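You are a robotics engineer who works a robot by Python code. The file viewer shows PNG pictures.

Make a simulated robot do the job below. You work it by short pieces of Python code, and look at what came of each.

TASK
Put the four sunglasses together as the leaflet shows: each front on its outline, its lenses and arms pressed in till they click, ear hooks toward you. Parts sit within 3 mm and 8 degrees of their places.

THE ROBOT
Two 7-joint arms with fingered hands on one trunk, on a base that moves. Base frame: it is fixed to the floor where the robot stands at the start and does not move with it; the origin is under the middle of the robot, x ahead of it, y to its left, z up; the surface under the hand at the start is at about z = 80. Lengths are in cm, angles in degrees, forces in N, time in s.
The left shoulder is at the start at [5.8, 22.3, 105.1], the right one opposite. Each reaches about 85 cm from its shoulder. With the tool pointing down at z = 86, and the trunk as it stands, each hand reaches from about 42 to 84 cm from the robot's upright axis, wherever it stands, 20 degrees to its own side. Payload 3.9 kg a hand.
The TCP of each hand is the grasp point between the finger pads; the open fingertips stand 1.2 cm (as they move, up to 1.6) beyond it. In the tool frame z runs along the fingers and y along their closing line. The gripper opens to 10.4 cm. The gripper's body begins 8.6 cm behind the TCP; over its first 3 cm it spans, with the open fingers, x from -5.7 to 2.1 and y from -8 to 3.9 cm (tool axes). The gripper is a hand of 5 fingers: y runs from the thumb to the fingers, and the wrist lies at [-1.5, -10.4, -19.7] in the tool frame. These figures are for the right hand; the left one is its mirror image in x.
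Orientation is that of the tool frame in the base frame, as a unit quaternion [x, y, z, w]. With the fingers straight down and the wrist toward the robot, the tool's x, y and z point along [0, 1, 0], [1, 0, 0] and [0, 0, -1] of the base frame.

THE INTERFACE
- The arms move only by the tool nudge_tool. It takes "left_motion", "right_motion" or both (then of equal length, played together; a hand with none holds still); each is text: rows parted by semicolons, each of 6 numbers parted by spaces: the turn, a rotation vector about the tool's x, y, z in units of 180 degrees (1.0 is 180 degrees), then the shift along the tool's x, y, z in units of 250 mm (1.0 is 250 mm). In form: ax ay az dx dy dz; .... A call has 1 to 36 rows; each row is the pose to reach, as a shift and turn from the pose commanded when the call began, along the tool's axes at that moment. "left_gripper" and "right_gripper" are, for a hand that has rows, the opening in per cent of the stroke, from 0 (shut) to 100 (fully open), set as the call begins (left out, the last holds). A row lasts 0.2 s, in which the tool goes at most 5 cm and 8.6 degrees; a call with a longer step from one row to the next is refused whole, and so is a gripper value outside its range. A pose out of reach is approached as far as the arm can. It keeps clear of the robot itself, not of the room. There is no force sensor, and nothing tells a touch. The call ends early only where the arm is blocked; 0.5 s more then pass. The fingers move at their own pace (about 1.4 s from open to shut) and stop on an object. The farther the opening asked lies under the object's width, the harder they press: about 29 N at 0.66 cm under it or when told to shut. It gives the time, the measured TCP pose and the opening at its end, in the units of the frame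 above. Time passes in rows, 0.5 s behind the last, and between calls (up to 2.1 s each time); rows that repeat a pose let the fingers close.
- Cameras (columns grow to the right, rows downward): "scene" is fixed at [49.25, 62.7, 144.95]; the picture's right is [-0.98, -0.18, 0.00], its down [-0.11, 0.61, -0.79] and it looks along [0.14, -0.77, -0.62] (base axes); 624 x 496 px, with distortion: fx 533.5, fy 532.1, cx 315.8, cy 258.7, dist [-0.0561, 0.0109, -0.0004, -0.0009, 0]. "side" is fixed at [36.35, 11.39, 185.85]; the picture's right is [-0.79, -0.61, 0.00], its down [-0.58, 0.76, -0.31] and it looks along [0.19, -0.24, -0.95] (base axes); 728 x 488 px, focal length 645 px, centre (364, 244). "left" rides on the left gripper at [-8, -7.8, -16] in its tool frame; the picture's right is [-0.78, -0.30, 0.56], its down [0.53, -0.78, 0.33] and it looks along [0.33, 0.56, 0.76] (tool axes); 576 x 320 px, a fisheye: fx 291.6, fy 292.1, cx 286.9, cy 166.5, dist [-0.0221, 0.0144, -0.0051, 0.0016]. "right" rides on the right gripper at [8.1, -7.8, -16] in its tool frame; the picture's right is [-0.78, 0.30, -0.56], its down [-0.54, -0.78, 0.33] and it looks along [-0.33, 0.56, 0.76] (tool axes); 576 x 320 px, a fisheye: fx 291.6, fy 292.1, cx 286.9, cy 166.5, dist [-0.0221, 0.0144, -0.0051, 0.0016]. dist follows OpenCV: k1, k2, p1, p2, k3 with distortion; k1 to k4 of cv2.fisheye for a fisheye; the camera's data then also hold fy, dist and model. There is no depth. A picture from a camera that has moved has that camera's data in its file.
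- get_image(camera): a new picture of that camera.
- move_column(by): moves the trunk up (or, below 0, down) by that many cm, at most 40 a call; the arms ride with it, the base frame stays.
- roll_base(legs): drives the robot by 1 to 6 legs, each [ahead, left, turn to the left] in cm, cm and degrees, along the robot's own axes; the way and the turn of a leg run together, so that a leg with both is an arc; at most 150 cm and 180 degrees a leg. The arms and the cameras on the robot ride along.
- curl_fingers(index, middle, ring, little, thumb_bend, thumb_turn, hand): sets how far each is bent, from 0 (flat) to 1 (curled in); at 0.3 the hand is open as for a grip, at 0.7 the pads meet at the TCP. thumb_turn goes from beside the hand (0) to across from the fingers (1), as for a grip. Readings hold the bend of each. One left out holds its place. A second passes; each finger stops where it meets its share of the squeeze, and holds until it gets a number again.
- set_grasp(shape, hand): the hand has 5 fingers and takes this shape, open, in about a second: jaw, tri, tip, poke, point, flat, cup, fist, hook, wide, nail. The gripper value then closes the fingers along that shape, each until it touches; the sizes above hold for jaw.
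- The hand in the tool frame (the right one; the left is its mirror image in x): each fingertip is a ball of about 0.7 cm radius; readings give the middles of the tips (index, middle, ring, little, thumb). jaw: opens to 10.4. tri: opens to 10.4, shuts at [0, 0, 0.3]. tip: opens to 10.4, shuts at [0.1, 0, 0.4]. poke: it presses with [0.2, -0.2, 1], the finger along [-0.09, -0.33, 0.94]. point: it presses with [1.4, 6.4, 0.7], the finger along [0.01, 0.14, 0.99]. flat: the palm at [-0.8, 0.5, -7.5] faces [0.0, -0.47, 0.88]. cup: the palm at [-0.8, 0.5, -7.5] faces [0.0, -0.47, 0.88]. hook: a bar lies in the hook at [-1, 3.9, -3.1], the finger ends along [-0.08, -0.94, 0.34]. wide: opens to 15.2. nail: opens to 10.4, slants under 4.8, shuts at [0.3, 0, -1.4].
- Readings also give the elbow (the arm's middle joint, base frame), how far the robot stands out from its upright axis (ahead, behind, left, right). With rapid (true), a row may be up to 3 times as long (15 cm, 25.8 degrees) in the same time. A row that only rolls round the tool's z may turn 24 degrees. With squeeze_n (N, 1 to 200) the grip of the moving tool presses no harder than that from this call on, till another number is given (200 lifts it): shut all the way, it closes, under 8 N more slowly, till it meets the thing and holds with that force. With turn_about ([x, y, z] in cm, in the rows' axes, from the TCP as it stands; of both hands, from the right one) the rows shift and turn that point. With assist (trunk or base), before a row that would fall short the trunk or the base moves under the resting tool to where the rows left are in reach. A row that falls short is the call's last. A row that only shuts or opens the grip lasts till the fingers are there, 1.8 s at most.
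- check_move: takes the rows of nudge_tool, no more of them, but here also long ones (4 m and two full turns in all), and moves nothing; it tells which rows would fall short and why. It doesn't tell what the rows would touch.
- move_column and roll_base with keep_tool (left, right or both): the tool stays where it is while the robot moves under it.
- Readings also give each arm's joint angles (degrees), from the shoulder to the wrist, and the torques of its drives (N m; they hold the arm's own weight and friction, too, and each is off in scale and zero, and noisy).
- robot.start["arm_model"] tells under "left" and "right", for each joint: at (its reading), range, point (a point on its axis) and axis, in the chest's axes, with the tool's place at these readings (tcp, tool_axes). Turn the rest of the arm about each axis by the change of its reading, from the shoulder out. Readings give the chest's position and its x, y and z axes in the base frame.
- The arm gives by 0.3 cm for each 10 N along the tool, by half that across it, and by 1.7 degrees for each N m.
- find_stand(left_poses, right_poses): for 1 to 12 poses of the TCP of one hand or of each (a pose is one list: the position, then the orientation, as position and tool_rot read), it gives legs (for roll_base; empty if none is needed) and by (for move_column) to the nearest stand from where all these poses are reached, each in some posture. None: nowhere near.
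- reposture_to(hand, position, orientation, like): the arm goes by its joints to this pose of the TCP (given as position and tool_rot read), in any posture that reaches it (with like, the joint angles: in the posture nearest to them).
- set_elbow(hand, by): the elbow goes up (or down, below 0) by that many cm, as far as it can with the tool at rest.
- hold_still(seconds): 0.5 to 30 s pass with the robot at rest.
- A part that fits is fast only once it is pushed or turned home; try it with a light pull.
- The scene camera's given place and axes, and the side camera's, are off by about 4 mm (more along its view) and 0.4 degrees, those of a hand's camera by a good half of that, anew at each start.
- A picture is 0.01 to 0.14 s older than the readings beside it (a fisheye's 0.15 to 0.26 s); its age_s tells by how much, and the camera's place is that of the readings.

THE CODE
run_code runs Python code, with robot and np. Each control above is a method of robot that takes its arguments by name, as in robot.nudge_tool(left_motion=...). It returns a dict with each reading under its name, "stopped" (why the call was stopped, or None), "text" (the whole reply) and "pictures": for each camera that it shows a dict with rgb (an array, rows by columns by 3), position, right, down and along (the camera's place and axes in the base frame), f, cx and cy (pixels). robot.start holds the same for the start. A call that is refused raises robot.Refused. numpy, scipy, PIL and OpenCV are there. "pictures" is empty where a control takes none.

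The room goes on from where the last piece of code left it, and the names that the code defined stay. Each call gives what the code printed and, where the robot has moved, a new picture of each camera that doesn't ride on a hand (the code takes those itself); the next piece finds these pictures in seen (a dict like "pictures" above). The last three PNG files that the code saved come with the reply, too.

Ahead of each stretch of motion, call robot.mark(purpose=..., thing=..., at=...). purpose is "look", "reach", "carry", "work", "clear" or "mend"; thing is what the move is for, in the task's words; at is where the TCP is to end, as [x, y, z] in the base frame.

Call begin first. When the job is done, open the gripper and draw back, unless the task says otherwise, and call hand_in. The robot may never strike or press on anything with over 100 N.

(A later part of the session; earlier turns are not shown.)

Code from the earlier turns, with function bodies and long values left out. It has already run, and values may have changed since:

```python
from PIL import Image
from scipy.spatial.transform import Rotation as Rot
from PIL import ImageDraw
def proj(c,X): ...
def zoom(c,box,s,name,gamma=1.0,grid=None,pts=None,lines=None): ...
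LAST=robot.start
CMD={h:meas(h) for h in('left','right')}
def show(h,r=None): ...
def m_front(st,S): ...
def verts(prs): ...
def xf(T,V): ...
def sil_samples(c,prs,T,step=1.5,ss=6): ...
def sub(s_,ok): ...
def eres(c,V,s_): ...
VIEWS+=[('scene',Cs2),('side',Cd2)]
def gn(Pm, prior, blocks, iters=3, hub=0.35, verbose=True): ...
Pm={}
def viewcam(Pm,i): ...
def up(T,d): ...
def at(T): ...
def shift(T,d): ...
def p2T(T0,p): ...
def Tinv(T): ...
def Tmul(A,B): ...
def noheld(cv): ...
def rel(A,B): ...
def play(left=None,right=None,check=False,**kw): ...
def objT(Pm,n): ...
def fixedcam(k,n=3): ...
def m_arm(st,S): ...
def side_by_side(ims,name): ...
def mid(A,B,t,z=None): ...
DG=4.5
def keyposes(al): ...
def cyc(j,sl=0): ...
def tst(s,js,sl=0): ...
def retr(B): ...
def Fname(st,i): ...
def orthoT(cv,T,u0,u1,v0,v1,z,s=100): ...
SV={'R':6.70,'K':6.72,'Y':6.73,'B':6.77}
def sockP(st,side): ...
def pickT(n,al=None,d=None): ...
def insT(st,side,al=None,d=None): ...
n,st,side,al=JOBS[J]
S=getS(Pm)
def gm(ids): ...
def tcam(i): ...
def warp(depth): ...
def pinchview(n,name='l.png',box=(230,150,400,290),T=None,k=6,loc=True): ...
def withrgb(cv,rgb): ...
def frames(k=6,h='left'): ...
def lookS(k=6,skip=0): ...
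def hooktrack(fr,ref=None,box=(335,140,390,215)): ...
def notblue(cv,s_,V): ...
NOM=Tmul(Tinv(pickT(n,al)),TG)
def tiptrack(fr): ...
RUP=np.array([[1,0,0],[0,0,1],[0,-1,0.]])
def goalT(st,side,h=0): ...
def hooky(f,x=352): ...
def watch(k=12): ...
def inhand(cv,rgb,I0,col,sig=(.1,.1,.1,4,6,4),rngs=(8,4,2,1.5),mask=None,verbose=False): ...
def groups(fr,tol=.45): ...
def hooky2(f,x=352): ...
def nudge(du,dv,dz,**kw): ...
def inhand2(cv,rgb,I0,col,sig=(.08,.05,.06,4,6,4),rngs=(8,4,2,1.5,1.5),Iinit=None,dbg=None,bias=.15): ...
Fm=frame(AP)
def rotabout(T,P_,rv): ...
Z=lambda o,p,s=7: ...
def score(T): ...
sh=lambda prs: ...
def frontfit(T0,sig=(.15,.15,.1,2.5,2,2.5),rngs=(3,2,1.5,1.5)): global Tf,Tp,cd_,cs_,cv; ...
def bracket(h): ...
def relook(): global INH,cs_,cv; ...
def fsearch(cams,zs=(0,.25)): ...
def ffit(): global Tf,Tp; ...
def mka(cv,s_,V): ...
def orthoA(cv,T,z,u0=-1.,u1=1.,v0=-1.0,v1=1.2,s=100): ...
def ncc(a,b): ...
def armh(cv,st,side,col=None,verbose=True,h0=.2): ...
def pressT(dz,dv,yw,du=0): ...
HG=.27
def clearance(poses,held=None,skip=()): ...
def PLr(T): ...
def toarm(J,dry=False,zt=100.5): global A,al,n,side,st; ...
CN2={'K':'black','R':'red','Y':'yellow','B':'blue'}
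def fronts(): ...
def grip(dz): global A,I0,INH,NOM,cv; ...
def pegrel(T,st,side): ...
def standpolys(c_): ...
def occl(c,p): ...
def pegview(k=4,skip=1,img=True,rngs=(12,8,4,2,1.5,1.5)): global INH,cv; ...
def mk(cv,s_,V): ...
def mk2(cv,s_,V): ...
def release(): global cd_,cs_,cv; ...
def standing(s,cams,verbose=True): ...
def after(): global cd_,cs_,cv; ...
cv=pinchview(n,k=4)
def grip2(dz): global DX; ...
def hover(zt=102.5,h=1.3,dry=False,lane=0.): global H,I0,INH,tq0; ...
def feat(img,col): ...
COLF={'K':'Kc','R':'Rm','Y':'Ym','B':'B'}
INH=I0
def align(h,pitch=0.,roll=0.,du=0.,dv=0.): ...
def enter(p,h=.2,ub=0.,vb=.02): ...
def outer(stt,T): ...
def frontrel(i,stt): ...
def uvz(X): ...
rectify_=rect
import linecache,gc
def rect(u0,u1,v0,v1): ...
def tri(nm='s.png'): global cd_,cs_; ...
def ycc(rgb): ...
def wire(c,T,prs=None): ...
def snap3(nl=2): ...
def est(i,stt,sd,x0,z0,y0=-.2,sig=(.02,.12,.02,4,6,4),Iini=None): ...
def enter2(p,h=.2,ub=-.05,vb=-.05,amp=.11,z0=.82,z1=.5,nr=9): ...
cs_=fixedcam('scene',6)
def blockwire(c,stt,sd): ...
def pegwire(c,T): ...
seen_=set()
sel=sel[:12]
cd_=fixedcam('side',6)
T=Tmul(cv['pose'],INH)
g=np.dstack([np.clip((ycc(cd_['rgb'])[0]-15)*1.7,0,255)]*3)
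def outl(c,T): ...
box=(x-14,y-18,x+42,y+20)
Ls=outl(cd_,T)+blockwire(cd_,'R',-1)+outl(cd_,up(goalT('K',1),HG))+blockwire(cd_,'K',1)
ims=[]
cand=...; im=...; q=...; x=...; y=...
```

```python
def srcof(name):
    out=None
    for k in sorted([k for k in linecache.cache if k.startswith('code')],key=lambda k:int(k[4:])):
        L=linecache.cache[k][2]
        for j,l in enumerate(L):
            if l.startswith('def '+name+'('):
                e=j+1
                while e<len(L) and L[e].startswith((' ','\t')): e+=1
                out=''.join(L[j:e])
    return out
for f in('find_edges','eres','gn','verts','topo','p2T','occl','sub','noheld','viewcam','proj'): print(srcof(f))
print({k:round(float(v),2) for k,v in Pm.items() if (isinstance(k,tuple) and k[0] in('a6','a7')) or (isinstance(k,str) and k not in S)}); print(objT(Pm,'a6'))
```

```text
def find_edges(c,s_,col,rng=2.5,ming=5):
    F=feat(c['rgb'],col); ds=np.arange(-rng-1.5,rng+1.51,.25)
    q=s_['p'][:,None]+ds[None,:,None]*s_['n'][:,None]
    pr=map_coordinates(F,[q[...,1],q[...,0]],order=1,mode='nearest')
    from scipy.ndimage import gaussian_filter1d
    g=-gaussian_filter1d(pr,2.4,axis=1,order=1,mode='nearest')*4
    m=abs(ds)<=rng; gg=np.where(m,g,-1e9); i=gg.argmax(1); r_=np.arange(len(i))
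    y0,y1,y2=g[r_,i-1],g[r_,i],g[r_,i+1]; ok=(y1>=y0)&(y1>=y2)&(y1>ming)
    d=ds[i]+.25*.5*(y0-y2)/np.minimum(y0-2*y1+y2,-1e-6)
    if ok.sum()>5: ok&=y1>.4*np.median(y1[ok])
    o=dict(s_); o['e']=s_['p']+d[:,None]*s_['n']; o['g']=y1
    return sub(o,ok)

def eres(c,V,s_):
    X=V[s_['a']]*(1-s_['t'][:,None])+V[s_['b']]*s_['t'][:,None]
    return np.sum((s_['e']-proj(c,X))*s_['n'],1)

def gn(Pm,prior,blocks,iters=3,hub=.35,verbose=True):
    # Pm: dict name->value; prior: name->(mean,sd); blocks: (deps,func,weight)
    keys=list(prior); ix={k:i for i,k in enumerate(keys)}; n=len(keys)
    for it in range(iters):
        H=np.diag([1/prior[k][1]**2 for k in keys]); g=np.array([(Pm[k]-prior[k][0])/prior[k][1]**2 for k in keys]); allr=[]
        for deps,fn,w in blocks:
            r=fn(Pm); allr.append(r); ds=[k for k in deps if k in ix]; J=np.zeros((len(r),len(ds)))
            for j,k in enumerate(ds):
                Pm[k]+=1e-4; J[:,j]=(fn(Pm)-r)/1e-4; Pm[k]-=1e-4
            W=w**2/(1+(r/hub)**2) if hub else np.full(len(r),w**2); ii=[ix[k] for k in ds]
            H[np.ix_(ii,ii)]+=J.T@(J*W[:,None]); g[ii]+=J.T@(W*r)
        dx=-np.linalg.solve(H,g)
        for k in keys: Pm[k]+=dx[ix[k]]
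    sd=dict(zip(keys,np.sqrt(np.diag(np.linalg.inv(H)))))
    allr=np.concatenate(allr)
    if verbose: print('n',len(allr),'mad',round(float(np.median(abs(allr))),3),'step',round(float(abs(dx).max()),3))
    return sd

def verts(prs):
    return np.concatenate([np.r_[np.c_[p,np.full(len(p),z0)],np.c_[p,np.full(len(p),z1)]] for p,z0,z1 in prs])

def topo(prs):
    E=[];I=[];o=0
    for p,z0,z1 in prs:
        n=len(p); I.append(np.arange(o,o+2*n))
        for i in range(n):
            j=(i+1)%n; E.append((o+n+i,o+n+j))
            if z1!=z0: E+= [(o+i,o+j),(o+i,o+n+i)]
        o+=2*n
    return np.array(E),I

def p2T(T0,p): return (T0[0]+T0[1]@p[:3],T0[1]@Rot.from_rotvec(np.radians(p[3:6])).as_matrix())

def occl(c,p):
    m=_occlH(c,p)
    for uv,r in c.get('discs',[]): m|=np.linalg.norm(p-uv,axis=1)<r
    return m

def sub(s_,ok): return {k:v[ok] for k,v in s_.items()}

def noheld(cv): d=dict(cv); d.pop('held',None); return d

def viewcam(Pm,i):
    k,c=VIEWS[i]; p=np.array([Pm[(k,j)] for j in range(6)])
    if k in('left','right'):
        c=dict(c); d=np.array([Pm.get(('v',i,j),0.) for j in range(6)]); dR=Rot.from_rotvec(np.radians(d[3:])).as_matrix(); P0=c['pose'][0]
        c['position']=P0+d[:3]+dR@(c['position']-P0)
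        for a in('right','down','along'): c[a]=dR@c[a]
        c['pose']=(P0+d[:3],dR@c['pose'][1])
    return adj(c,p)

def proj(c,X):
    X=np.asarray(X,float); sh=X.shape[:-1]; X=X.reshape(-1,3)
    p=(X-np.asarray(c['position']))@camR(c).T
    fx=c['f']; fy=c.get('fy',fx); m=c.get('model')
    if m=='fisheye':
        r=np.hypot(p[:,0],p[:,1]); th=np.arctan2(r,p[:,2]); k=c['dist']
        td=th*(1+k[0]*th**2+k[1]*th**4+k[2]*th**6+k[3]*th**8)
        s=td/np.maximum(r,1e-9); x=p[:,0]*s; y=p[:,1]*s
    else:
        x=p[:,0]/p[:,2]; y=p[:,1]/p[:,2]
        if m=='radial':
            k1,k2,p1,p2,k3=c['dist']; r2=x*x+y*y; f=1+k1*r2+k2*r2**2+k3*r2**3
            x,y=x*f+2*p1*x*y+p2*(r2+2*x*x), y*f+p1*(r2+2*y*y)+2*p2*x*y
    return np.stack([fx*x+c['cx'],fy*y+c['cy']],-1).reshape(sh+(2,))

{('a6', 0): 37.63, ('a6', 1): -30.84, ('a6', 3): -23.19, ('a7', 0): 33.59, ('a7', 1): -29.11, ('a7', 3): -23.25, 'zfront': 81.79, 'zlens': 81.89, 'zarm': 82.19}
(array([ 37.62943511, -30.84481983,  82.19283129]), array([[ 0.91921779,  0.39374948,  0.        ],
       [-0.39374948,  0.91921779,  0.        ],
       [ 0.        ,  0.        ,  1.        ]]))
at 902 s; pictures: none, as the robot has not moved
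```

```python
from scipy.ndimage import gaussian_filter1d, map_coordinates
A0=dict(w0=.575,w1=.385,w2=.41,L=9.55,y0=0.,h=3.99,a=33.3,k=-.03,t=.5,th=.5,b=.04,zt=0.)
def arm2(A,yo=0.,zc=None):
    zc=A['zt']-A['t']/2 if zc is None else zc
    a=np.radians(A['a']); d=np.array([-np.sin(a),-np.cos(a)]); nn=np.array([np.cos(a),-np.sin(a)]); k=np.array([A['k'],-A['L']]); out=[]; b=A['b']; o=np.array([0,yo])
    for db,dz in((0,b),(b,0)):
        f=lambda t,s_: np.array([t*A['k']+s_*(A['w0']+(A['w1']-A['w0'])*t-db),(A['y0']-db)*(1-t)-A['L']*t])+o
        for t0,t1 in zip(np.linspace(0,1,7)[:-1],np.linspace(0,1,7)[1:]): out.append((np.array([f(t0,1),f(t0,-1),f(t1,-1),f(t1,1)]),zc-A['t']/2+dz,zc+A['t']/2-dz))
        for t0,t1 in((-.02,.5),(.5,1)):
            a0,a1=k+d*A['h']*t0+o,k+d*(A['h']*t1-(db if t1==1 else 0))+o; w=nn*(A['w2']-db); out.append((np.array([a0+w,a0-w,a1-w,a1+w]),zc-A['th']/2+dz,zc+A['th']/2-dz))
    return out
def edges2(c,s_,rng=1.5,col=None,minc=14):
    # luminance edge of either sign where the contrast allows
    Y=ycc(c['rgb'])[0]; ds=np.arange(-rng-2,rng+2.01,.25); q=s_['p'][:,None]+ds[None,:,None]*s_['n'][:,None]
    pr=map_coordinates(Y,[q[...,1],q[...,0]],order=3,mode='nearest'); g=gaussian_filter1d(pr,1.6,axis=1,order=1,mode='nearest')*4
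    sg=np.sign(g[:,abs(ds)<=rng].sum(1)); g=g*sg[:,None]; i=np.where(abs(ds)<=rng,g,-1e9).argmax(1); r_=np.arange(len(i))
    y0,y1,y2=g[r_,i-1],g[r_,i],g[r_,i+1]; ok=(y1>=y0)&(y1>=y2)&(y1>minc/2.2)&(y1>-1.5*g[:,abs(ds)<=rng+.5].min(1))
    o=dict(s_); o['e']=s_['p']+(ds[i]+.125*(y0-y2)/np.minimum(y0-2*y1+y2,-1e-6))[:,None]*s_['n']; o['g']=y1; return sub(o,ok)
VW=[]
for a,lim in (('a3',139),('a1',162),('a7',172),('a6',999),('a2',999),('a0',999)):
    seen_=set()
    for i,(nm,c) in enumerate(VIEWS):
        if nm not in('left','right') or ('v',i,0) not in Pm or i>=lim: continue
        c_=viewcam(Pm,i); Ta=objT(Pm,a); X=xf(Ta,np.array([[0,-3,0],[0,-9.5,0],[-2.2,-12.9,0]])); D=c_['position']-X; d=np.linalg.norm(D,axis=1)
        if (-D@np.array(c_['along'])<.4*d).any() or d.min()>23: continue
        q=proj(c_,X)
        if ((q[:,0]>10)&(q[:,0]<566)&(q[:,1]>10)&(q[:,1]<310)&~occl(c_,q)).sum()>=2:
            key=tuple(np.round(D[1]@Ta[1]/3))
            if key not in seen_: seen_.add(key); VW.append((a,i,np.round(D[1]@Ta[1]).tolist()))
print(len(VW)); print(VW)
Q=dict(A0); pr={k:(v,{'a':2,'b':.03,'zt':.001}.get(k,.15)) for k,v in A0.items()}
for a,i,_ in VW:
    for j in range(6): Q[(a,i,j)]=0.; pr[(a,i,j)]=(0,(.1,.1,.1,.15,.15,.4)[j])
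cams={i:viewcam(Pm,i) for a,i,_ in VW}
TT=lambda Q,a,i:p2T(objT(Pm,a),np.array([Q[(a,i,j)] for j in range(6)]))
for rng in(3,2,1.25,1.):
    B=[];SS={}
    for a,i,_ in VW:
        s_=sil_samples(cams[i],arm2(Q),TT(Q,a,i),step=2.5)
        if s_ is None: continue
        s_=sub(s_,~occl(cams[i],s_['p'])); s_=edges2(cams[i],s_,rng); SS[(a,i)]=s_
        if len(s_['p'])>20: B.append((list(A0)+[(a,i,j) for j in range(6)],lambda Q,a=a,i=i,s_=s_:eres(cams[i],xf(TT(Q,a,i),verts(arm2(Q))),s_),1/.5))
    sd=gn(Q,pr,B,iters=2,hub=max(.35,rng/3))
A1={k:float(Q[k]) for k in A0}; print({k:(round(A1[k],3),round(float(sd[k]),3)) for k in A0})
```

```text
54
[('a3', 29, [-18.0, 1.0, 16.0]), ('a3', 38, [-4.0, -5.0, 18.0]), ('a3', 39, [-4.0, -5.0, 16.0]), ('a3', 59, [-16.0, -8.0, 18.0]), ('a3', 62, [-15.0, -8.0, 16.0]), ('a3', 73, [0.0, 1.0, 18.0]), ('a3', 76, [0.0, 1.0, 16.0]), ('a3', 106, [-9.0, 1.0, 17.0]), ('a3', 110, [-9.0, 1.0, 16.0]), ('a3', 136, [-9.0, -11.0, 9.0]), ('a3', 137, [-9.0, -11.0, 7.0]), ('a1', 38, [-13.0, -5.0, 18.0]), ('a1', 39, [-13.0, -4.0, 16.0]), ('a1', 73, [-9.0, 1.0, 18.0]), ('a1', 76, [-9.0, 1.0, 16.0]), ('a1', 86, [-4.0, -1.0, 15.0]), ('a1', 89, [-4.0, -1.0, 13.0]), ('a1', 110, [-18.0, 1.0, 16.0]), ('a1', 136, [-18.0, -11.0, 9.0]), ('a1', 137, [-18.0, -11.0, 7.0]), ('a1', 159, [-9.0, -11.0, 7.0]), ('a7', 28, [-0.0, 1.0, 17.0]), ('a7', 29, [0.0, 1.0, 16.0]), ('a7', 44, [-12.0, -2.0, 18.0]), ('a7', 47, [-11.0, -2.0, 16.0]), ('a7', 121, [-5.0, -5.0, 18.0]), ('a7', 124, [-5.0, -5.0, 16.0]), ('a7', 169, [-9.0, -11.0, 7.0]), ('a6', 28, [-5.0, 1.0, 17.0]), ('a6', 29, [-4.0, 1.0, 16.0]), ('a6', 44, [-16.0, -2.0, 18.0]), ('a6', 47, [-16.0, -2.0, 16.0]), ('a6', 59, [-2.0, -8.0, 18.0]), ('a6', 62, [-2.0, -8.0, 16.0]), ('a6', 121, [-9.0, -5.0, 18.0]), ('a6', 124, [-10.0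, -5.0, 16.0]), ('a6', 169, [-13.0, -11.0, 7.0]), ('a2', 38, [-9.0, -5.0, 18.0]), ('a2', 39, [-9.0, -5.0, 16.0]), ('a2', 73, [-4.0, 1.0, 18.0]), ('a2', 76, [-4.0, 1.0, 16.0]), ('a2', 106, [-14.0, 1.0, 17.0]), ('a2', 110, [-14.0, 1.0, 16.0]), ('a2', 111, [-13.0, 1.0, 16.0]), ('a2', 136, [-13.0, -11.0, 9.0]), ('a2', 137, [-13.0, -11.0, 7.0]), ('a2', 159, [-4.0, -11.0, 7.0]), ('a0', 39, [-17.0, -4.0, 16.0]), ('a0', 73, [-13.0, 1.0, 18.0]), ('a0', 76, [-13.0, 1.0, 16.0]), ('a0', 86, [-8.0, -1.0, 15.0]), ('a0', 89, [-9.0, -1.0, 13.0]), ('a0', 137, [-22.0, -11.0, 7.0]), ('a0', 159, [-13.0, -11.0, 7.0])]
n 8651 mad 0.154 step 0.061
n 11770 mad 0.152 step 0.038
n 12962 mad 0.148 step 0.065
n 13150 mad 0.141 step 0.039
{'w0': (0.587, 0.001), 'w1': (0.387, 0.001), 'w2': (0.405, 0.001), 'L': (9.555, 0.014), 'y0': (0.009, 0.017), 'h': (3.98, 0.005), 'a': (33.649, 0.066), 'k': (-0.043, 0.01), 't': (0.415, 0.003), 'th': (0.456, 0.005), 'b': (0.0, 0.001), 'zt': (0.0, 0.001)}
at 902 s; pictures: none, as the robot has not moved
```

```python
A1['b']=0.
def armG(A):
    return [p_ for p_ in arm2(A,yo=DG,zc=0.)][:8]
def fit3(c,T0,A,sig,rngs=(2.5,1.5,1.,1.),ymax=212,Tp=None,free=(),verbose=False,w=1/.5):
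    Q=dict(A); pr={k:(A[k],.1) for k in free}; 
    Tp=Tp or T0; d0=Tmul(Tinv(Tp),T0); x0=np.r_[d0[0],np.degrees(Rot.from_matrix(d0[1]).as_rotvec())]
    for j in range(6): Q[j]=x0[j]; pr[j]=(0,sig[j])
    Tq=lambda Q:p2T(Tp,np.array([Q[j] for j in range(6)]))
    for rng in rngs:
        s_=sil_samples(c,armG(Q),Tq(Q),step=1.); s_=sub(s_,s_['p'][:,1]<ymax); s_=edges2(c,s_,rng,minc=9)
        B=[(list(range(6))+list(free),lambda Q,s_=s_:eres(c,xf(Tq(Q),verts(armG(Q))),s_),w)]
        sd=gn(Q,pr,B,iters=3,hub=max(.35,rng/3),verbose=False)
    r=B[0][1](Q)
    if verbose: print('n',len(r),'mad',round(float(np.median(abs(r))),2),'sd',np.round([sd[j] for j in range(6)],2),{k:round(float(Q[k]),3) for k in free})
    return Tq(Q),s_,r
cn=noheld(cv); T=Tmul(cv['pose'],INH)
for sig,free in(((.08,.1,.05,4,6,4),()),((.5,.5,.5,6,8,6),()),((.08,.1,.05,4,6,4),('t','th'))):
    T3,s_,r=fit3(cn,T,A1,sig,free=free,verbose=True); print(pegrel(T3,st,side),rel(T3,goalT(st,side))[3:],rel(Tmul(Tinv(cv['pose']),T3),NOM))
    if sig[0]==.5: Tw,sw=T3,s_
G=up(goalT('K',1),HG); Tk,sk,r=fit3(cn,G,A1,(.1,.3,.1,3,4,3),ymax=232,verbose=True); print('black',pegrel(Tk,'K',1),rel(Tk,G))
g=np.dstack([np.clip((ycc(cn['rgb'])[0]-10)*2.0,0,255)]*3)
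zoom(g,(275,145,440,250),9,'l.png',1,pts=np.r_[sw['e'],sk['e']],lines=wire(cn,Tw,armG(A1))+wire(cn,Tk,armG(A1)))
```

```text
n 281 mad 0.19 sd [0.03 0.04 0.02 0.2  0.43 0.11] {}
[-0.12  0.02  0.82] [-0.94 -0.21 -1.64] [-0.22 -0.61  0.01  0.81 -0.68 -2.4 ]
n 260 mad 0.18 sd [0.03 0.04 0.03 0.22 0.44 0.13] {}
[-0.23  0.14  0.94] [-0.77  0.98 -1.52] [-0.33 -0.73  0.1   0.99  0.5  -2.25]
n 246 mad 0.21 sd [0.03 0.05 0.03 0.22 0.45 0.13] {'t': 0.423, 'th': 0.589}
[-0.1   0.02  0.76] [-0.66  1.32 -1.48] [-0.19 -0.55 -0.01  1.11  0.84 -2.21]
n 265 mad 0.14 sd [0.03 0.05 0.04 0.34 0.62 0.22] {}
black [-0.03 -0.05  0.18] [-0.    0.09 -0.04 -0.07  0.64  0.33]
at 902 s; pictures: l.png
```

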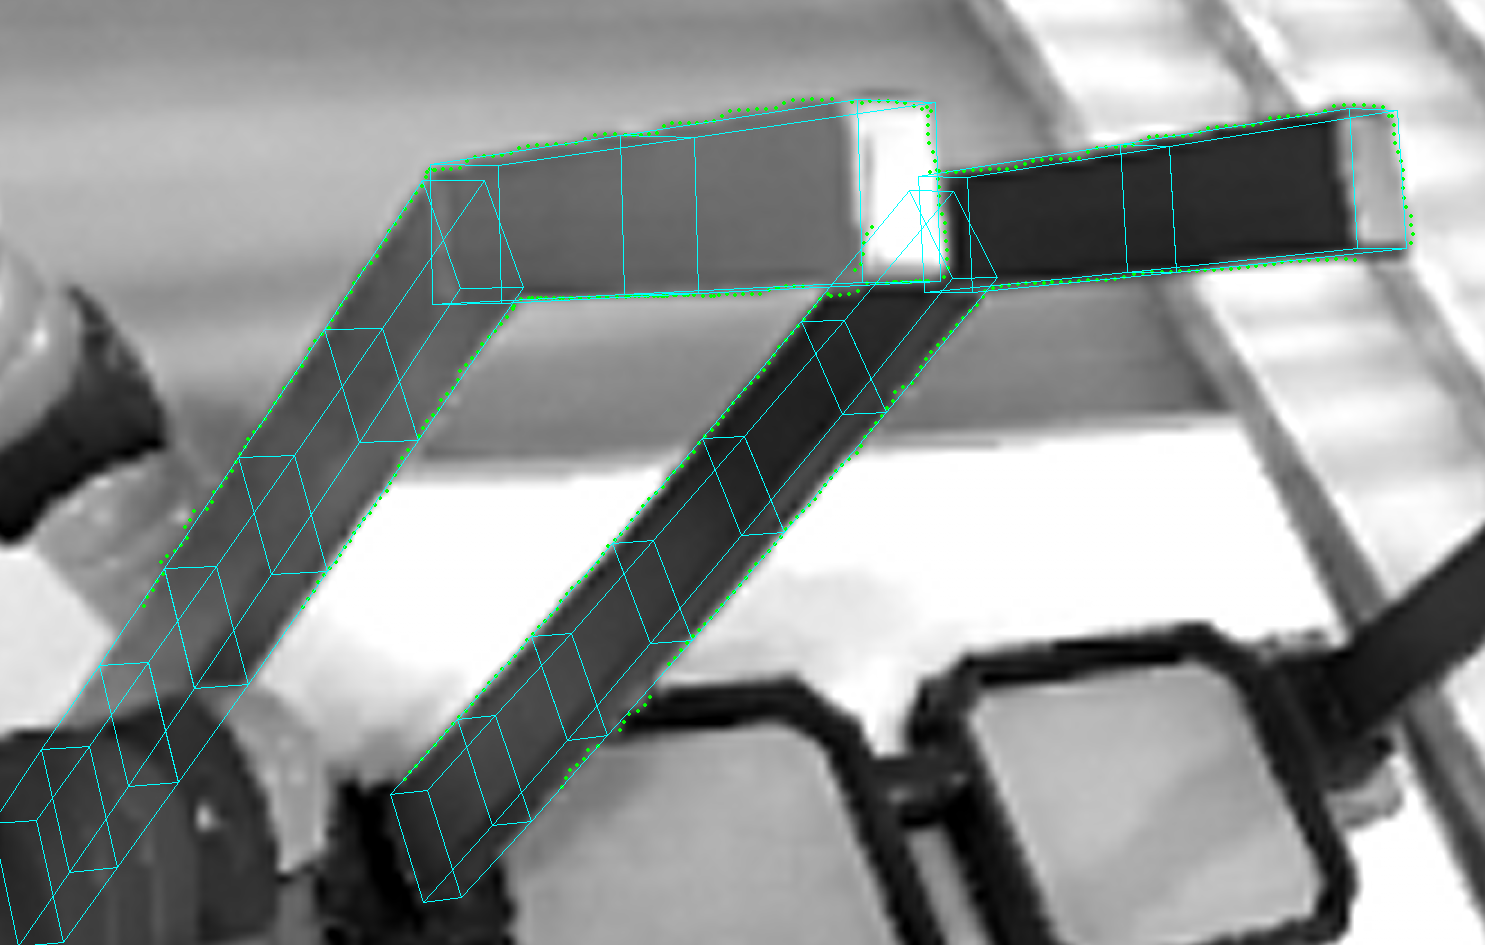

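```python
def pr3(T,F,stt,sd):
    X=xf(T,np.array([[0,DG+.55,0],[0,DG,0]])); r=(X-xf(F,np.array([.61,sd*SV[stt],.94])))@F[1]; return np.round([r[0,0],r[0,1],r[1,2]],2)
for i in [140,141,142,143,163,164,165,166,167]+list(range(173,191)):
    c0=VIEWS[i][1]; u,v,z=PLr(c0['cmd']); stt,sd=('K',-1) if v<-10 else ('K',1) if v<0 else ('R',-1); c=noheld(viewcam(Pm,i)); F=objT(Pm,Fname(stt,i))
    Ii=c0['held'][0][1]; I=(Tmul(NOM,(np.array([-.12,-.25,-.03]),np.eye(3)))[0],Ii[1])
    I=inhand2(c,c['rgb'],I,COLF[stt],sig=(.08,.15,.05,4,6,4),rngs=(12,8,4,2,1.5,1.5)); T=Tmul(c['pose'],I)
    T3,s_,r=fit3(c,T,A1,(.3,.3,.3,6,8,6)); G=(F[0],F[1]@RUP)
    print(i,stt,sd,'old',pr3(T,F,stt,sd),'new',pr3(T3,F,stt,sd),'tilt',rel(T3,G)[3:],'inh',rel(Tmul(Tinv(c['pose']),T3),NOM)[:3],len(r),round(float(np.median(abs(r))),2))
```

```text
140 K -1 old [-0.01  0.1   1.69] new [-0.04  0.16  1.46] tilt [1.78 1.51 2.03] inh [-0.08  0.05 -0.08] 203 0.16
141 K -1 old [-0.15 -0.06  0.69] new [-0.14 -0.06  0.47] tilt [0.34 2.37 1.57] inh [-0.05 -0.03 -0.11] 191 0.15
142 K -1 old [-0.16 -0.06  0.43] new [-0.13 -0.07  0.23] tilt [0.54 3.04 0.77] inh [-0.12 -0.18 -0.17] 201 0.16
143 K -1 old [-0.08  0.07  0.33] new [-0.18  0.24  0.36] tilt [ 0.42 11.66  0.51] inh [-0.2  -0.39  0.01] 191 0.13
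163 K 1 old [-0.07  0.22  1.37] new [-0.33  0.52  1.43] tilt [2.7  4.98 1.74] inh [-0.32 -0.16  0.17] 190 0.23
164 K 1 old [-0.02 -0.1   0.66] new [ 0.07 -0.13  0.36] tilt [1.73 0.7  1.27] inh [ 0.07  0.17 -0.14] 197 0.19
165 K 1 old [ 0.03 -0.11  0.33] new [-0.03 -0.03  0.15] tilt [ 0.06 -0.02  0.84] inh [-0.11 -0.1  -0.04] 200 0.15
166 K 1 old [-0.03 -0.14 -0.05] new [ 0.38 -0.37 -0.54] tilt [-0.53 -4.32  1.63] inh [ 0.36  0.23 -0.44] 207 0.23
167 K 1 old [ 0.   -0.11  0.39] new [-0.12  0.01  0.29] tilt [ 0.59  0.94 -0.04] inh [-0.21 -0.05  0.07] 191 0.14
173 R -1 old [0.19 0.09 1.1 ] new [0.05 0.19 1.11] tilt [ 0.92  1.35 -1.81] inh [-0.24 -0.13  0.12] 262 0.24
174 R -1 old [0.17 0.13 1.12] new [0.04 0.22 1.11] tilt [ 0.99  1.17 -1.7 ] inh [-0.24 -0.11  0.12] 260 0.25
175 R -1 old [ 0.05 -0.    0.99] new [-0.04  0.04  1.  ] tilt [-1.42  2.14 -0.84] inh [-0.24 -0.16  0.08] 268 0.19
176 R -1 old [-0.22 -0.1   0.82] new [-0.2  -0.14  0.87] tilt [-1.01 -0.94 -0.15] inh [-0.19 -0.31 -0.03] 271 0.21
177 R -1 old [-0.09 -0.01  1.08] new [-0.19  0.01  0.98] tilt [-1.06  0.14  0.23] inh [-0.23 -0.16  0.01] 268 0.22
178 R -1 old [ 0.07 -0.04  0.88] new [0.01 0.01 0.71] tilt [-0.6  -0.66  0.48] inh [-0.12 -0.25 -0.07] 252 0.23
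179 R -1 old [0.1  0.05 0.9 ] new [0.04 0.06 0.78] tilt [-1.35  3.65 -1.48] inh [-0.17 -0.23 -0.  ] 257 0.23
180 R -1 old [0.07 0.06 0.88] new [0.06 0.05 0.99] tilt [-1.8   4.16 -2.23] inh [-0.23 -0.44  0.01] 265 0.26
181 R -1 old [0.08 0.09 0.93] new [0.12 0.04 0.78] tilt [-1.42  2.75 -0.93] inh [-0.09 -0.16 -0.1 ] 263 0.17
182 R -1 old [0.03 0.04 0.87] new [-0.01  0.07  0.72] tilt [-1.04  3.22 -0.52] inh [-0.14 -0.16 -0.04] 232 0.19
183 R -1 old [-0.07  0.2   0.67] new [ 0.09 -0.07  0.6 ] tilt [-1.87 -4.33 -3.49] inh [-0.17 -0.24 -0.17] 225 0.17
184 R -1 old [-0.04  0.13  0.73] new [-0.07  0.12  0.76] tilt [-1.6  -0.93 -2.96] inh [-0.28 -0.37  0.01] 278 0.21
185 R -1 old [-0.01  0.11  0.79] new [-0.15  0.21  0.75] tilt [-1.62  1.23 -0.87] inh [-0.18 -0.37  0.1 ] 267 0.18
186 R -1 old [0.05 0.01 0.86] new [-0.03  0.1   0.68] tilt [ 1.03 -0.06 -0.19] inh [-0.06 -0.28 -0.02] 246 0.21
187 R -1 old [-0.01  0.1   0.92] new [0.06 0.06 0.82] tilt [-0.36  2.16 -1.46] inh [-0.06 -0.22 -0.04] 264 0.14
188 R -1 old [-0.08 -0.02  0.84] new [-0.18  0.07  1.03] tilt [-1.12  1.68 -1.37] inh [-0.29 -0.69  0.07] 286 0.18
189 R -1 old [-0.06  0.02  0.81] new [-0.08  0.01  0.96] tilt [-1.23 -0.34 -2.25] inh [-0.26 -0.75  0.02] 277 0.17
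190 R -1 old [-0.03 -0.02  0.8 ] new [-0.22  0.13  0.93] tilt [-0.81  0.85 -1.54] inh [-0.32 -0.72  0.1 ] 265 0.19
at 902 s; pictures: none, as the robot has not moved
```

```python
robot.mark(purpose='mend',thing=CN2[st]+' arm',at=at(pressT(-.6,-.16,2.4,.05)))
play(left=[pressT(*x) for x in [(.2,.05,1.4),(0,0,1.5),(-.25,0,1.7),(-.48,-.02,2.),(-.62,-.1,2.3,.03),(-.62,-.17,2.4,.05),(-.6,-.17,2.4,.05),(-.6,-.17,2.4,.05)]],squeeze_n=10); show('left')
I0=Tmul(NOM,(np.array([-.15,-.36,-.02]),np.eye(3))); SIGH=(.06,.08,.04,4,6,4)
def both(k=4,img=True):
    p=pegview(k,img=img); T=Tmul(cv['pose'],INH); T3,s_,r=fit3(noheld(cv),T,A1,(.1,.1,.06,6,8,6)); print('new',pr3(T3,objT(Pm,'F'+st),st,side),rel(T3,goalT(st,side))[3:],'front',frontrel(len(VIEWS)-1,st)); return p
p=both()
```

```text
left t 904.2 pos [65.81 -0.16 88.23] meas-cmd [-0.14 -0.18  0.1 ] [-0.08  0.    0.02] w 0.43 q [149.0, 124.5, -115.2, 89.0, 112.0, -68.1, 11.2]
n 528 mad 0.372 step 0.001
view 191 [ 0.03  0.04 -0.09  0.07 -0.01 -0.07] true-cmd [-0.09 -0.09 -0.07  0.04  0.03 -0.19]
hook [172.7, 172.7, 172.7, 172.4] inh [-0.14 -0.44 -0.    1.59  2.68 -4.09] PEG u,v / shoulder z [ 0.01 -0.2   1.02] tilt [ 0.12  2.13 -2.98] F [ 0.7 -0.4 -1.2]
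new [-0.01 -0.18  1.06] [-0.09  2.38 -3.04] front [0.01 0.03 0.  ]
at 907 s; pictures: scene, side, l.png
```

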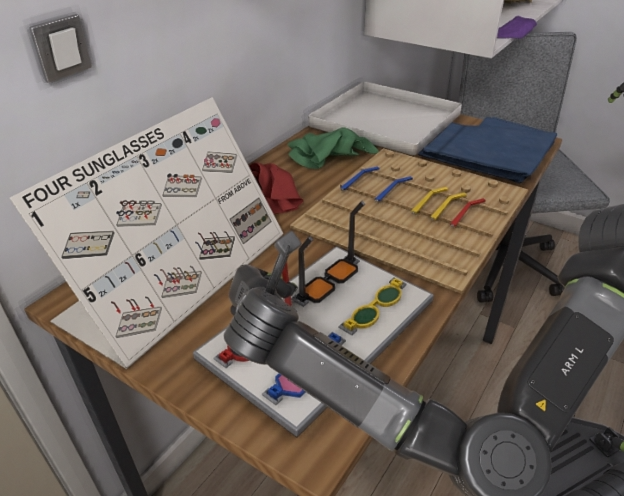

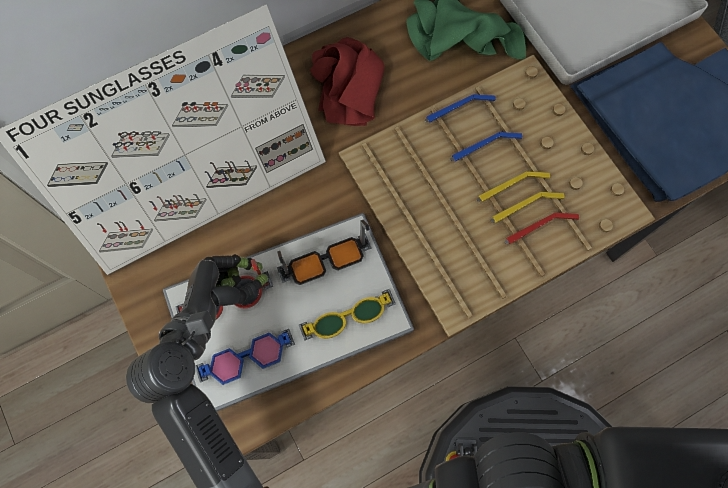

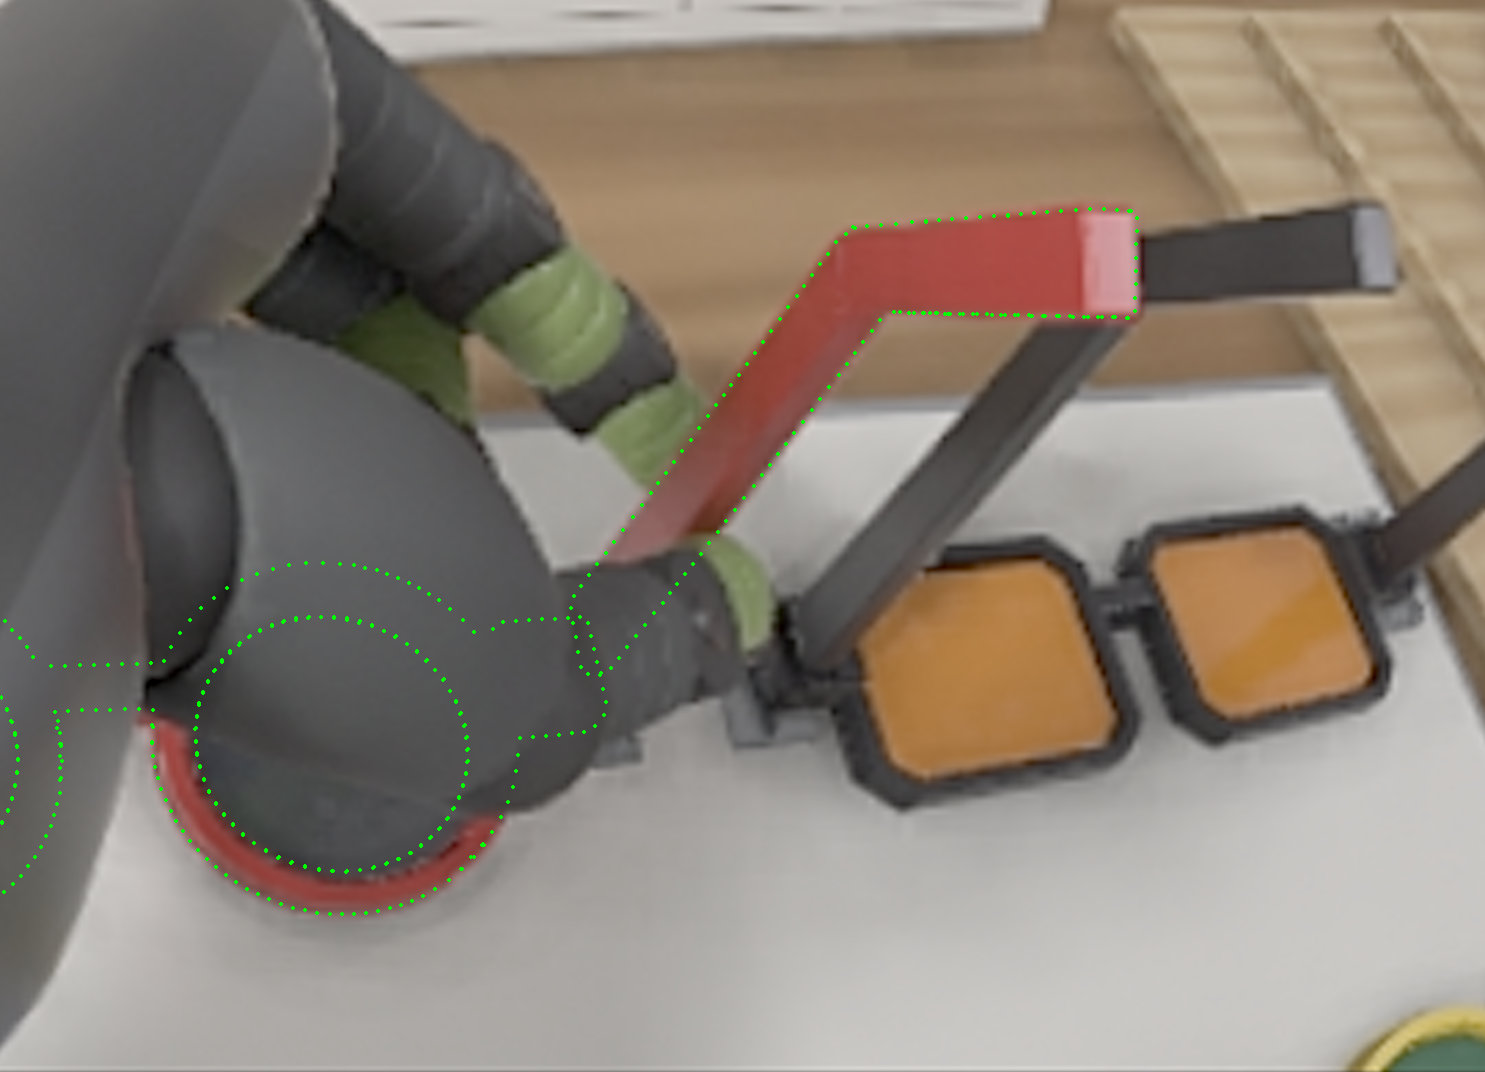

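```python
def scenepeg(k=4,nm='s.png'):
    global cs_
    a=hooky2(frames(1)[0]); cs_=fixedcam('scene',k); b=hooky2(frames(1)[0]); print('hook',round(hooky2(cv),1),round(a,1),round(b,1)); T=Tmul(cv['pose'],INH)
    q=proj(cs_,sockP(st,side)[None])[0]; x,y=int(q[0]),int(q[1]); box=(x-10,y-14,x+12,y+12); g=np.dstack([np.clip((ycc(cs_['rgb'])[0]-15)*2.0,0,255)]*3)
    side_by_side([zoom(g,box,22,None,1,lines=blockwire(cs_,st,side)+pegwire(cs_,T)),zoom(g,box,22,None,1),zoom(cs_,box,22,None,.7)],nm)
scenepeg()
```

```text
hook 172.6 163.9 163.9
at 912 s; pictures: s.png
```

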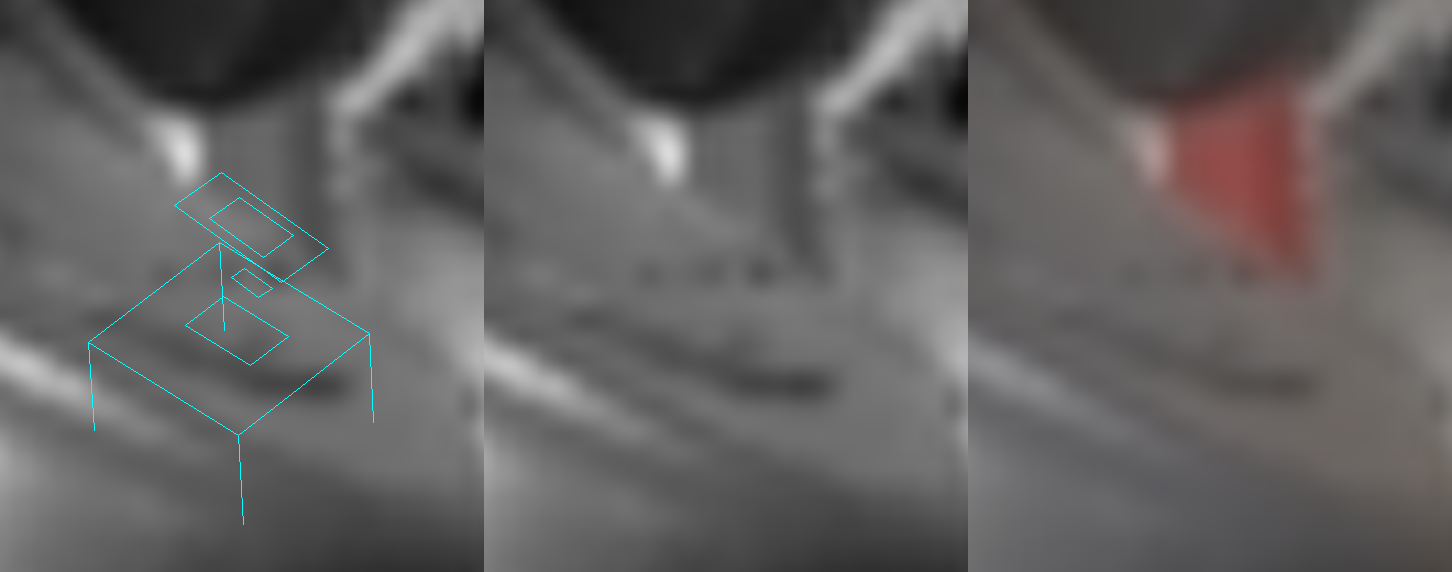

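```python
p=both(3,img=False)
enter2(p,h=.25,ub=.04,vb=-.16,amp=.14,z0=.9,z1=.58,nr=12)
I0=Tmul(NOM,(np.array([-.15,-.42,-.03]),np.eye(3))); p=both()
```

```text
n 519 mad 0.351 step 0.002
view 192 [ 0.03  0.04 -0.1   0.07 -0.   -0.08] true-cmd [-0.09 -0.09 -0.08  0.04  0.03 -0.2 ]
hook [164.1, 164.1, 166.5] inh [-0.2  -0.36 -0.04  1.97 -2.55 -0.72] PEG u,v / shoulder z [-0.35 -0.21  0.93] tilt [ 0.54 -3.04  0.46] F [ 0.7 -0.4 -1.2]
new [-0.37 -0.22  0.82] [ 0.66 -3.07  0.96] front [0.01 0.03 0.  ]
hook 166.5 167.7 0
left t 922.4 pos [66.1  -0.29 87.59] meas-cmd [-0.19 -0.17  0.14] [-0.08  0.    0.02] w 0.52 q [149.4, 124.2, -116.7, 88.2, 112.3, -67.1, 10.2]
n 538 mad 0.375 step 0.004
view 193 [ 0.   -0.03 -0.15  0.09 -0.01 -0.09] true-cmd [-0.14 -0.22 -0.01  0.01  0.01 -0.18]
hook [168.3, 168.2, 168.2, 168.2] inh [-0.19 -0.43 -0.03  2.54 -2.26 -1.85] PEG u,v / shoulder z [ 0.14 -0.22  0.38] tilt [ 1.1  -2.79 -0.7 ] F [ 0.9 -1.5 -0.5]
new [ 0.11 -0.19  0.34] [ 1.22 -2.62 -0.4 ] front [ 0.    0.08 -0.  ]
at 925 s; pictures: scene, side, l.png
```

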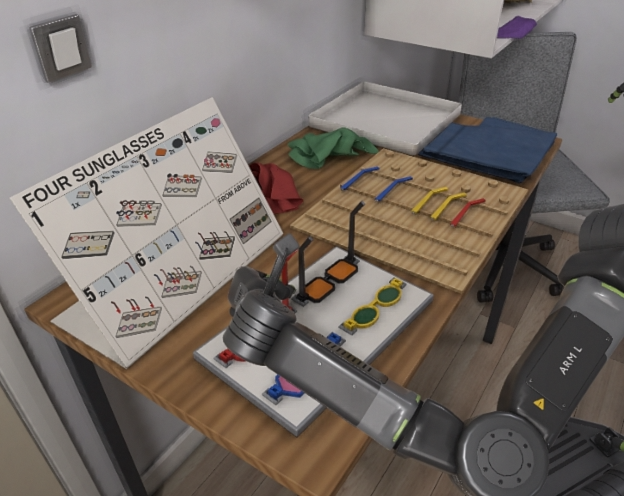

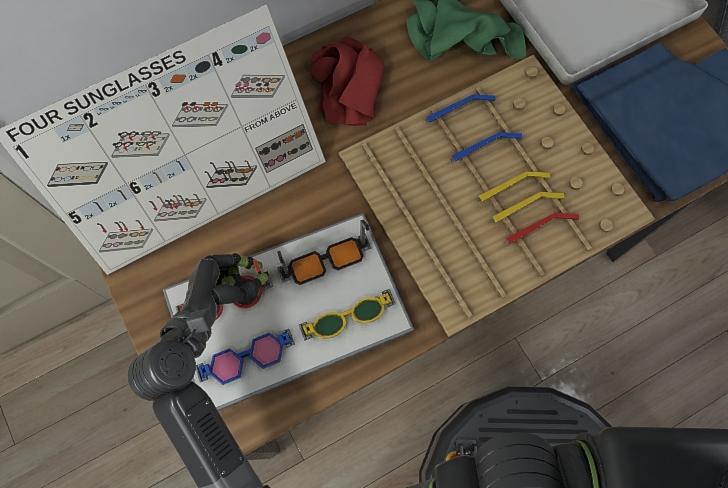

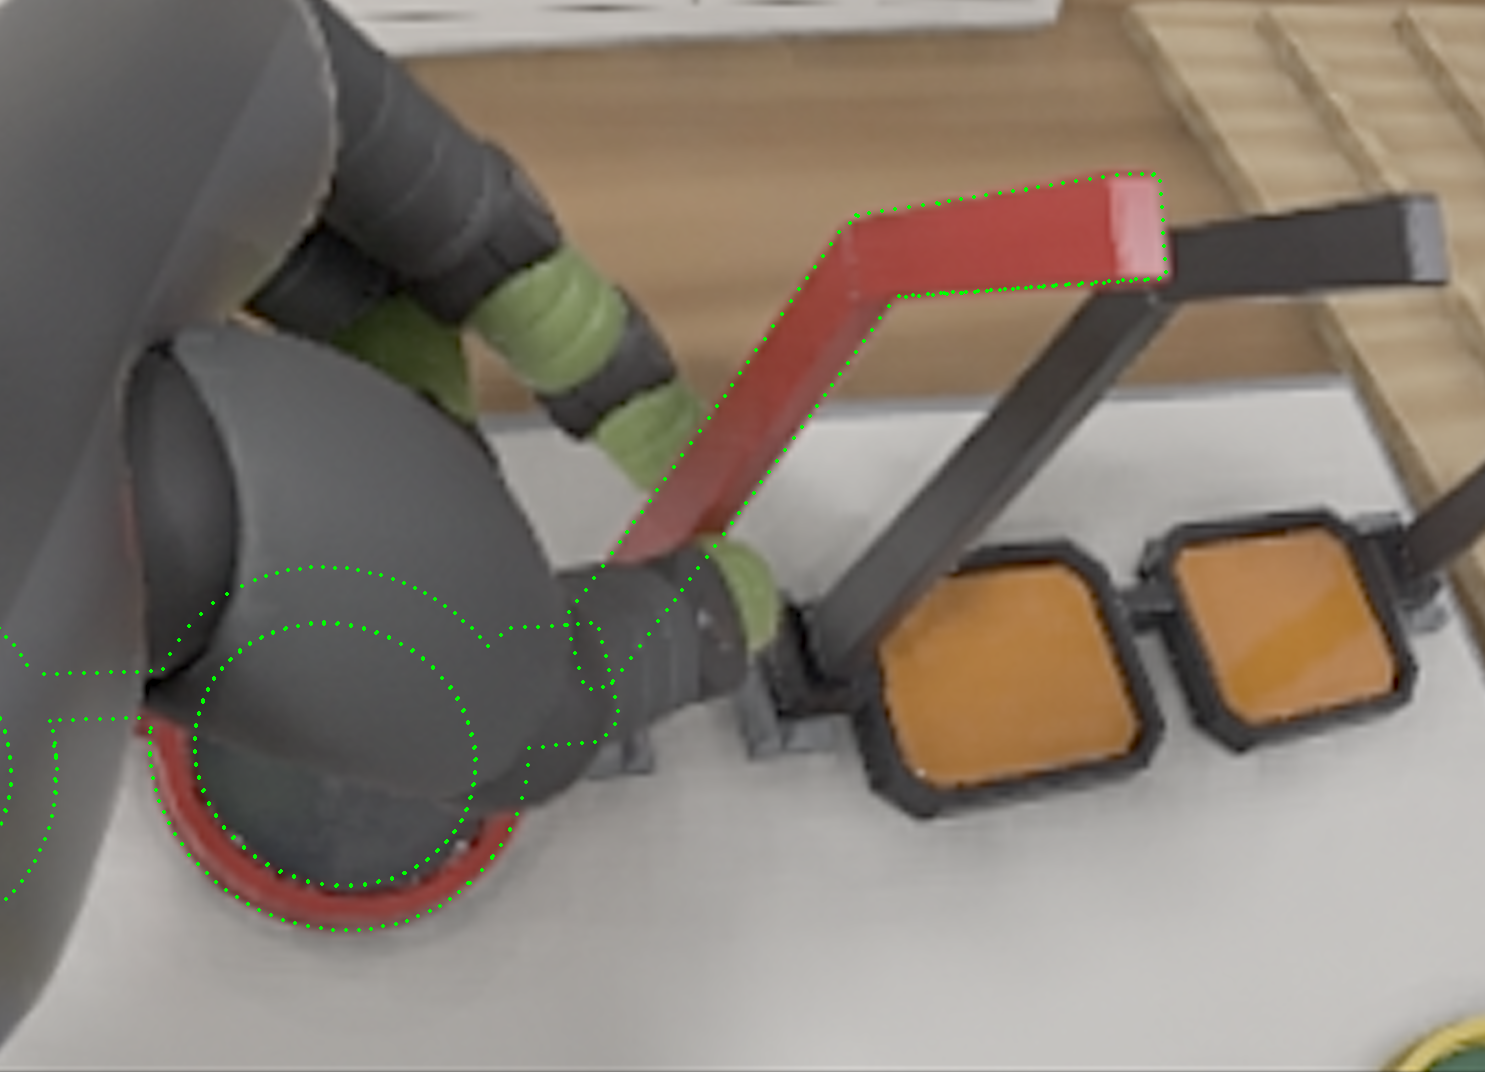

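```python
CB=shift(CMD['left'],Fm@np.array([0,.14,-.08])); AX=Tmul(cv['pose'],INH)[0]+Fm@np.array([0,.14,0]); tq0=np.array(LAST['left_joint torques'])
cs0=fixedcam('scene',2); cd0=fixedcam('side',2)
robot.mark(purpose='work',thing=CN2[st]+' arm',at=at(up(CB,-.1)))
PR=[(0,0,0),(.15,.04,.3),(.35,.09,.8),(.6,.16,1.5),(.85,.22,2.2),(1.05,.27,2.7),(1.18,.3,3.0),(1.18,.3,3.0)]
play(left=[pressT(*x) for x in PR],squeeze_n=20); show('left')
I0=Tmul(NOM,(np.array([-.15,-.65,-.05]),np.eye(3))); SIGH=(.08,.15,.05,4,6,4); p=pegview(3)
def farend(nm='s.png'):
    global cs_,cd_
    cs_=fixedcam('scene',2); cd_=fixedcam('side',2); ims=[]
    for c in(cs0,cs_,cd0,cd_):
        q=proj(c,sockP(st,-side)[None])[0]; x,y=int(q[0]),int(q[1]); ims.append(zoom(c,(x-16,y-18,x+18,y+18),10,None,.7,pts=sil_samples(c,m_front(st,S),objT(Pm,'F'+st),step=2.5)['p']))
    side_by_side(ims,nm)
farend()
```

```text
left t 931.4 pos [6.647e+01 5.000e-02 8.701e+01] meas-cmd [-0.02 -0.23  0.82] [-0.44 -0.25 -0.13] w 0.41 q [149.8, 126.1, -116.8, 89.2, 110.3, -65.1, 11.7]
n 474 mad 0.335 step 0.002
view 194 [-0.02 -0.1  -0.13  0.03  0.   -0.02] true-cmd [-0.14 -0.32  0.67 -0.47 -0.29 -0.15]
hook [161.1, 160.8, 160.7] inh [-0.22 -0.8  -0.19  1.37 -1.   -0.35] PEG u,v / shoulder z [ 0.08 -0.16  0.18] tilt [-0.39 -4.53  0.29] F [-1.8 -2.9 13.8]
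at 937 s; pictures: scene, side, l.png, s.png
```

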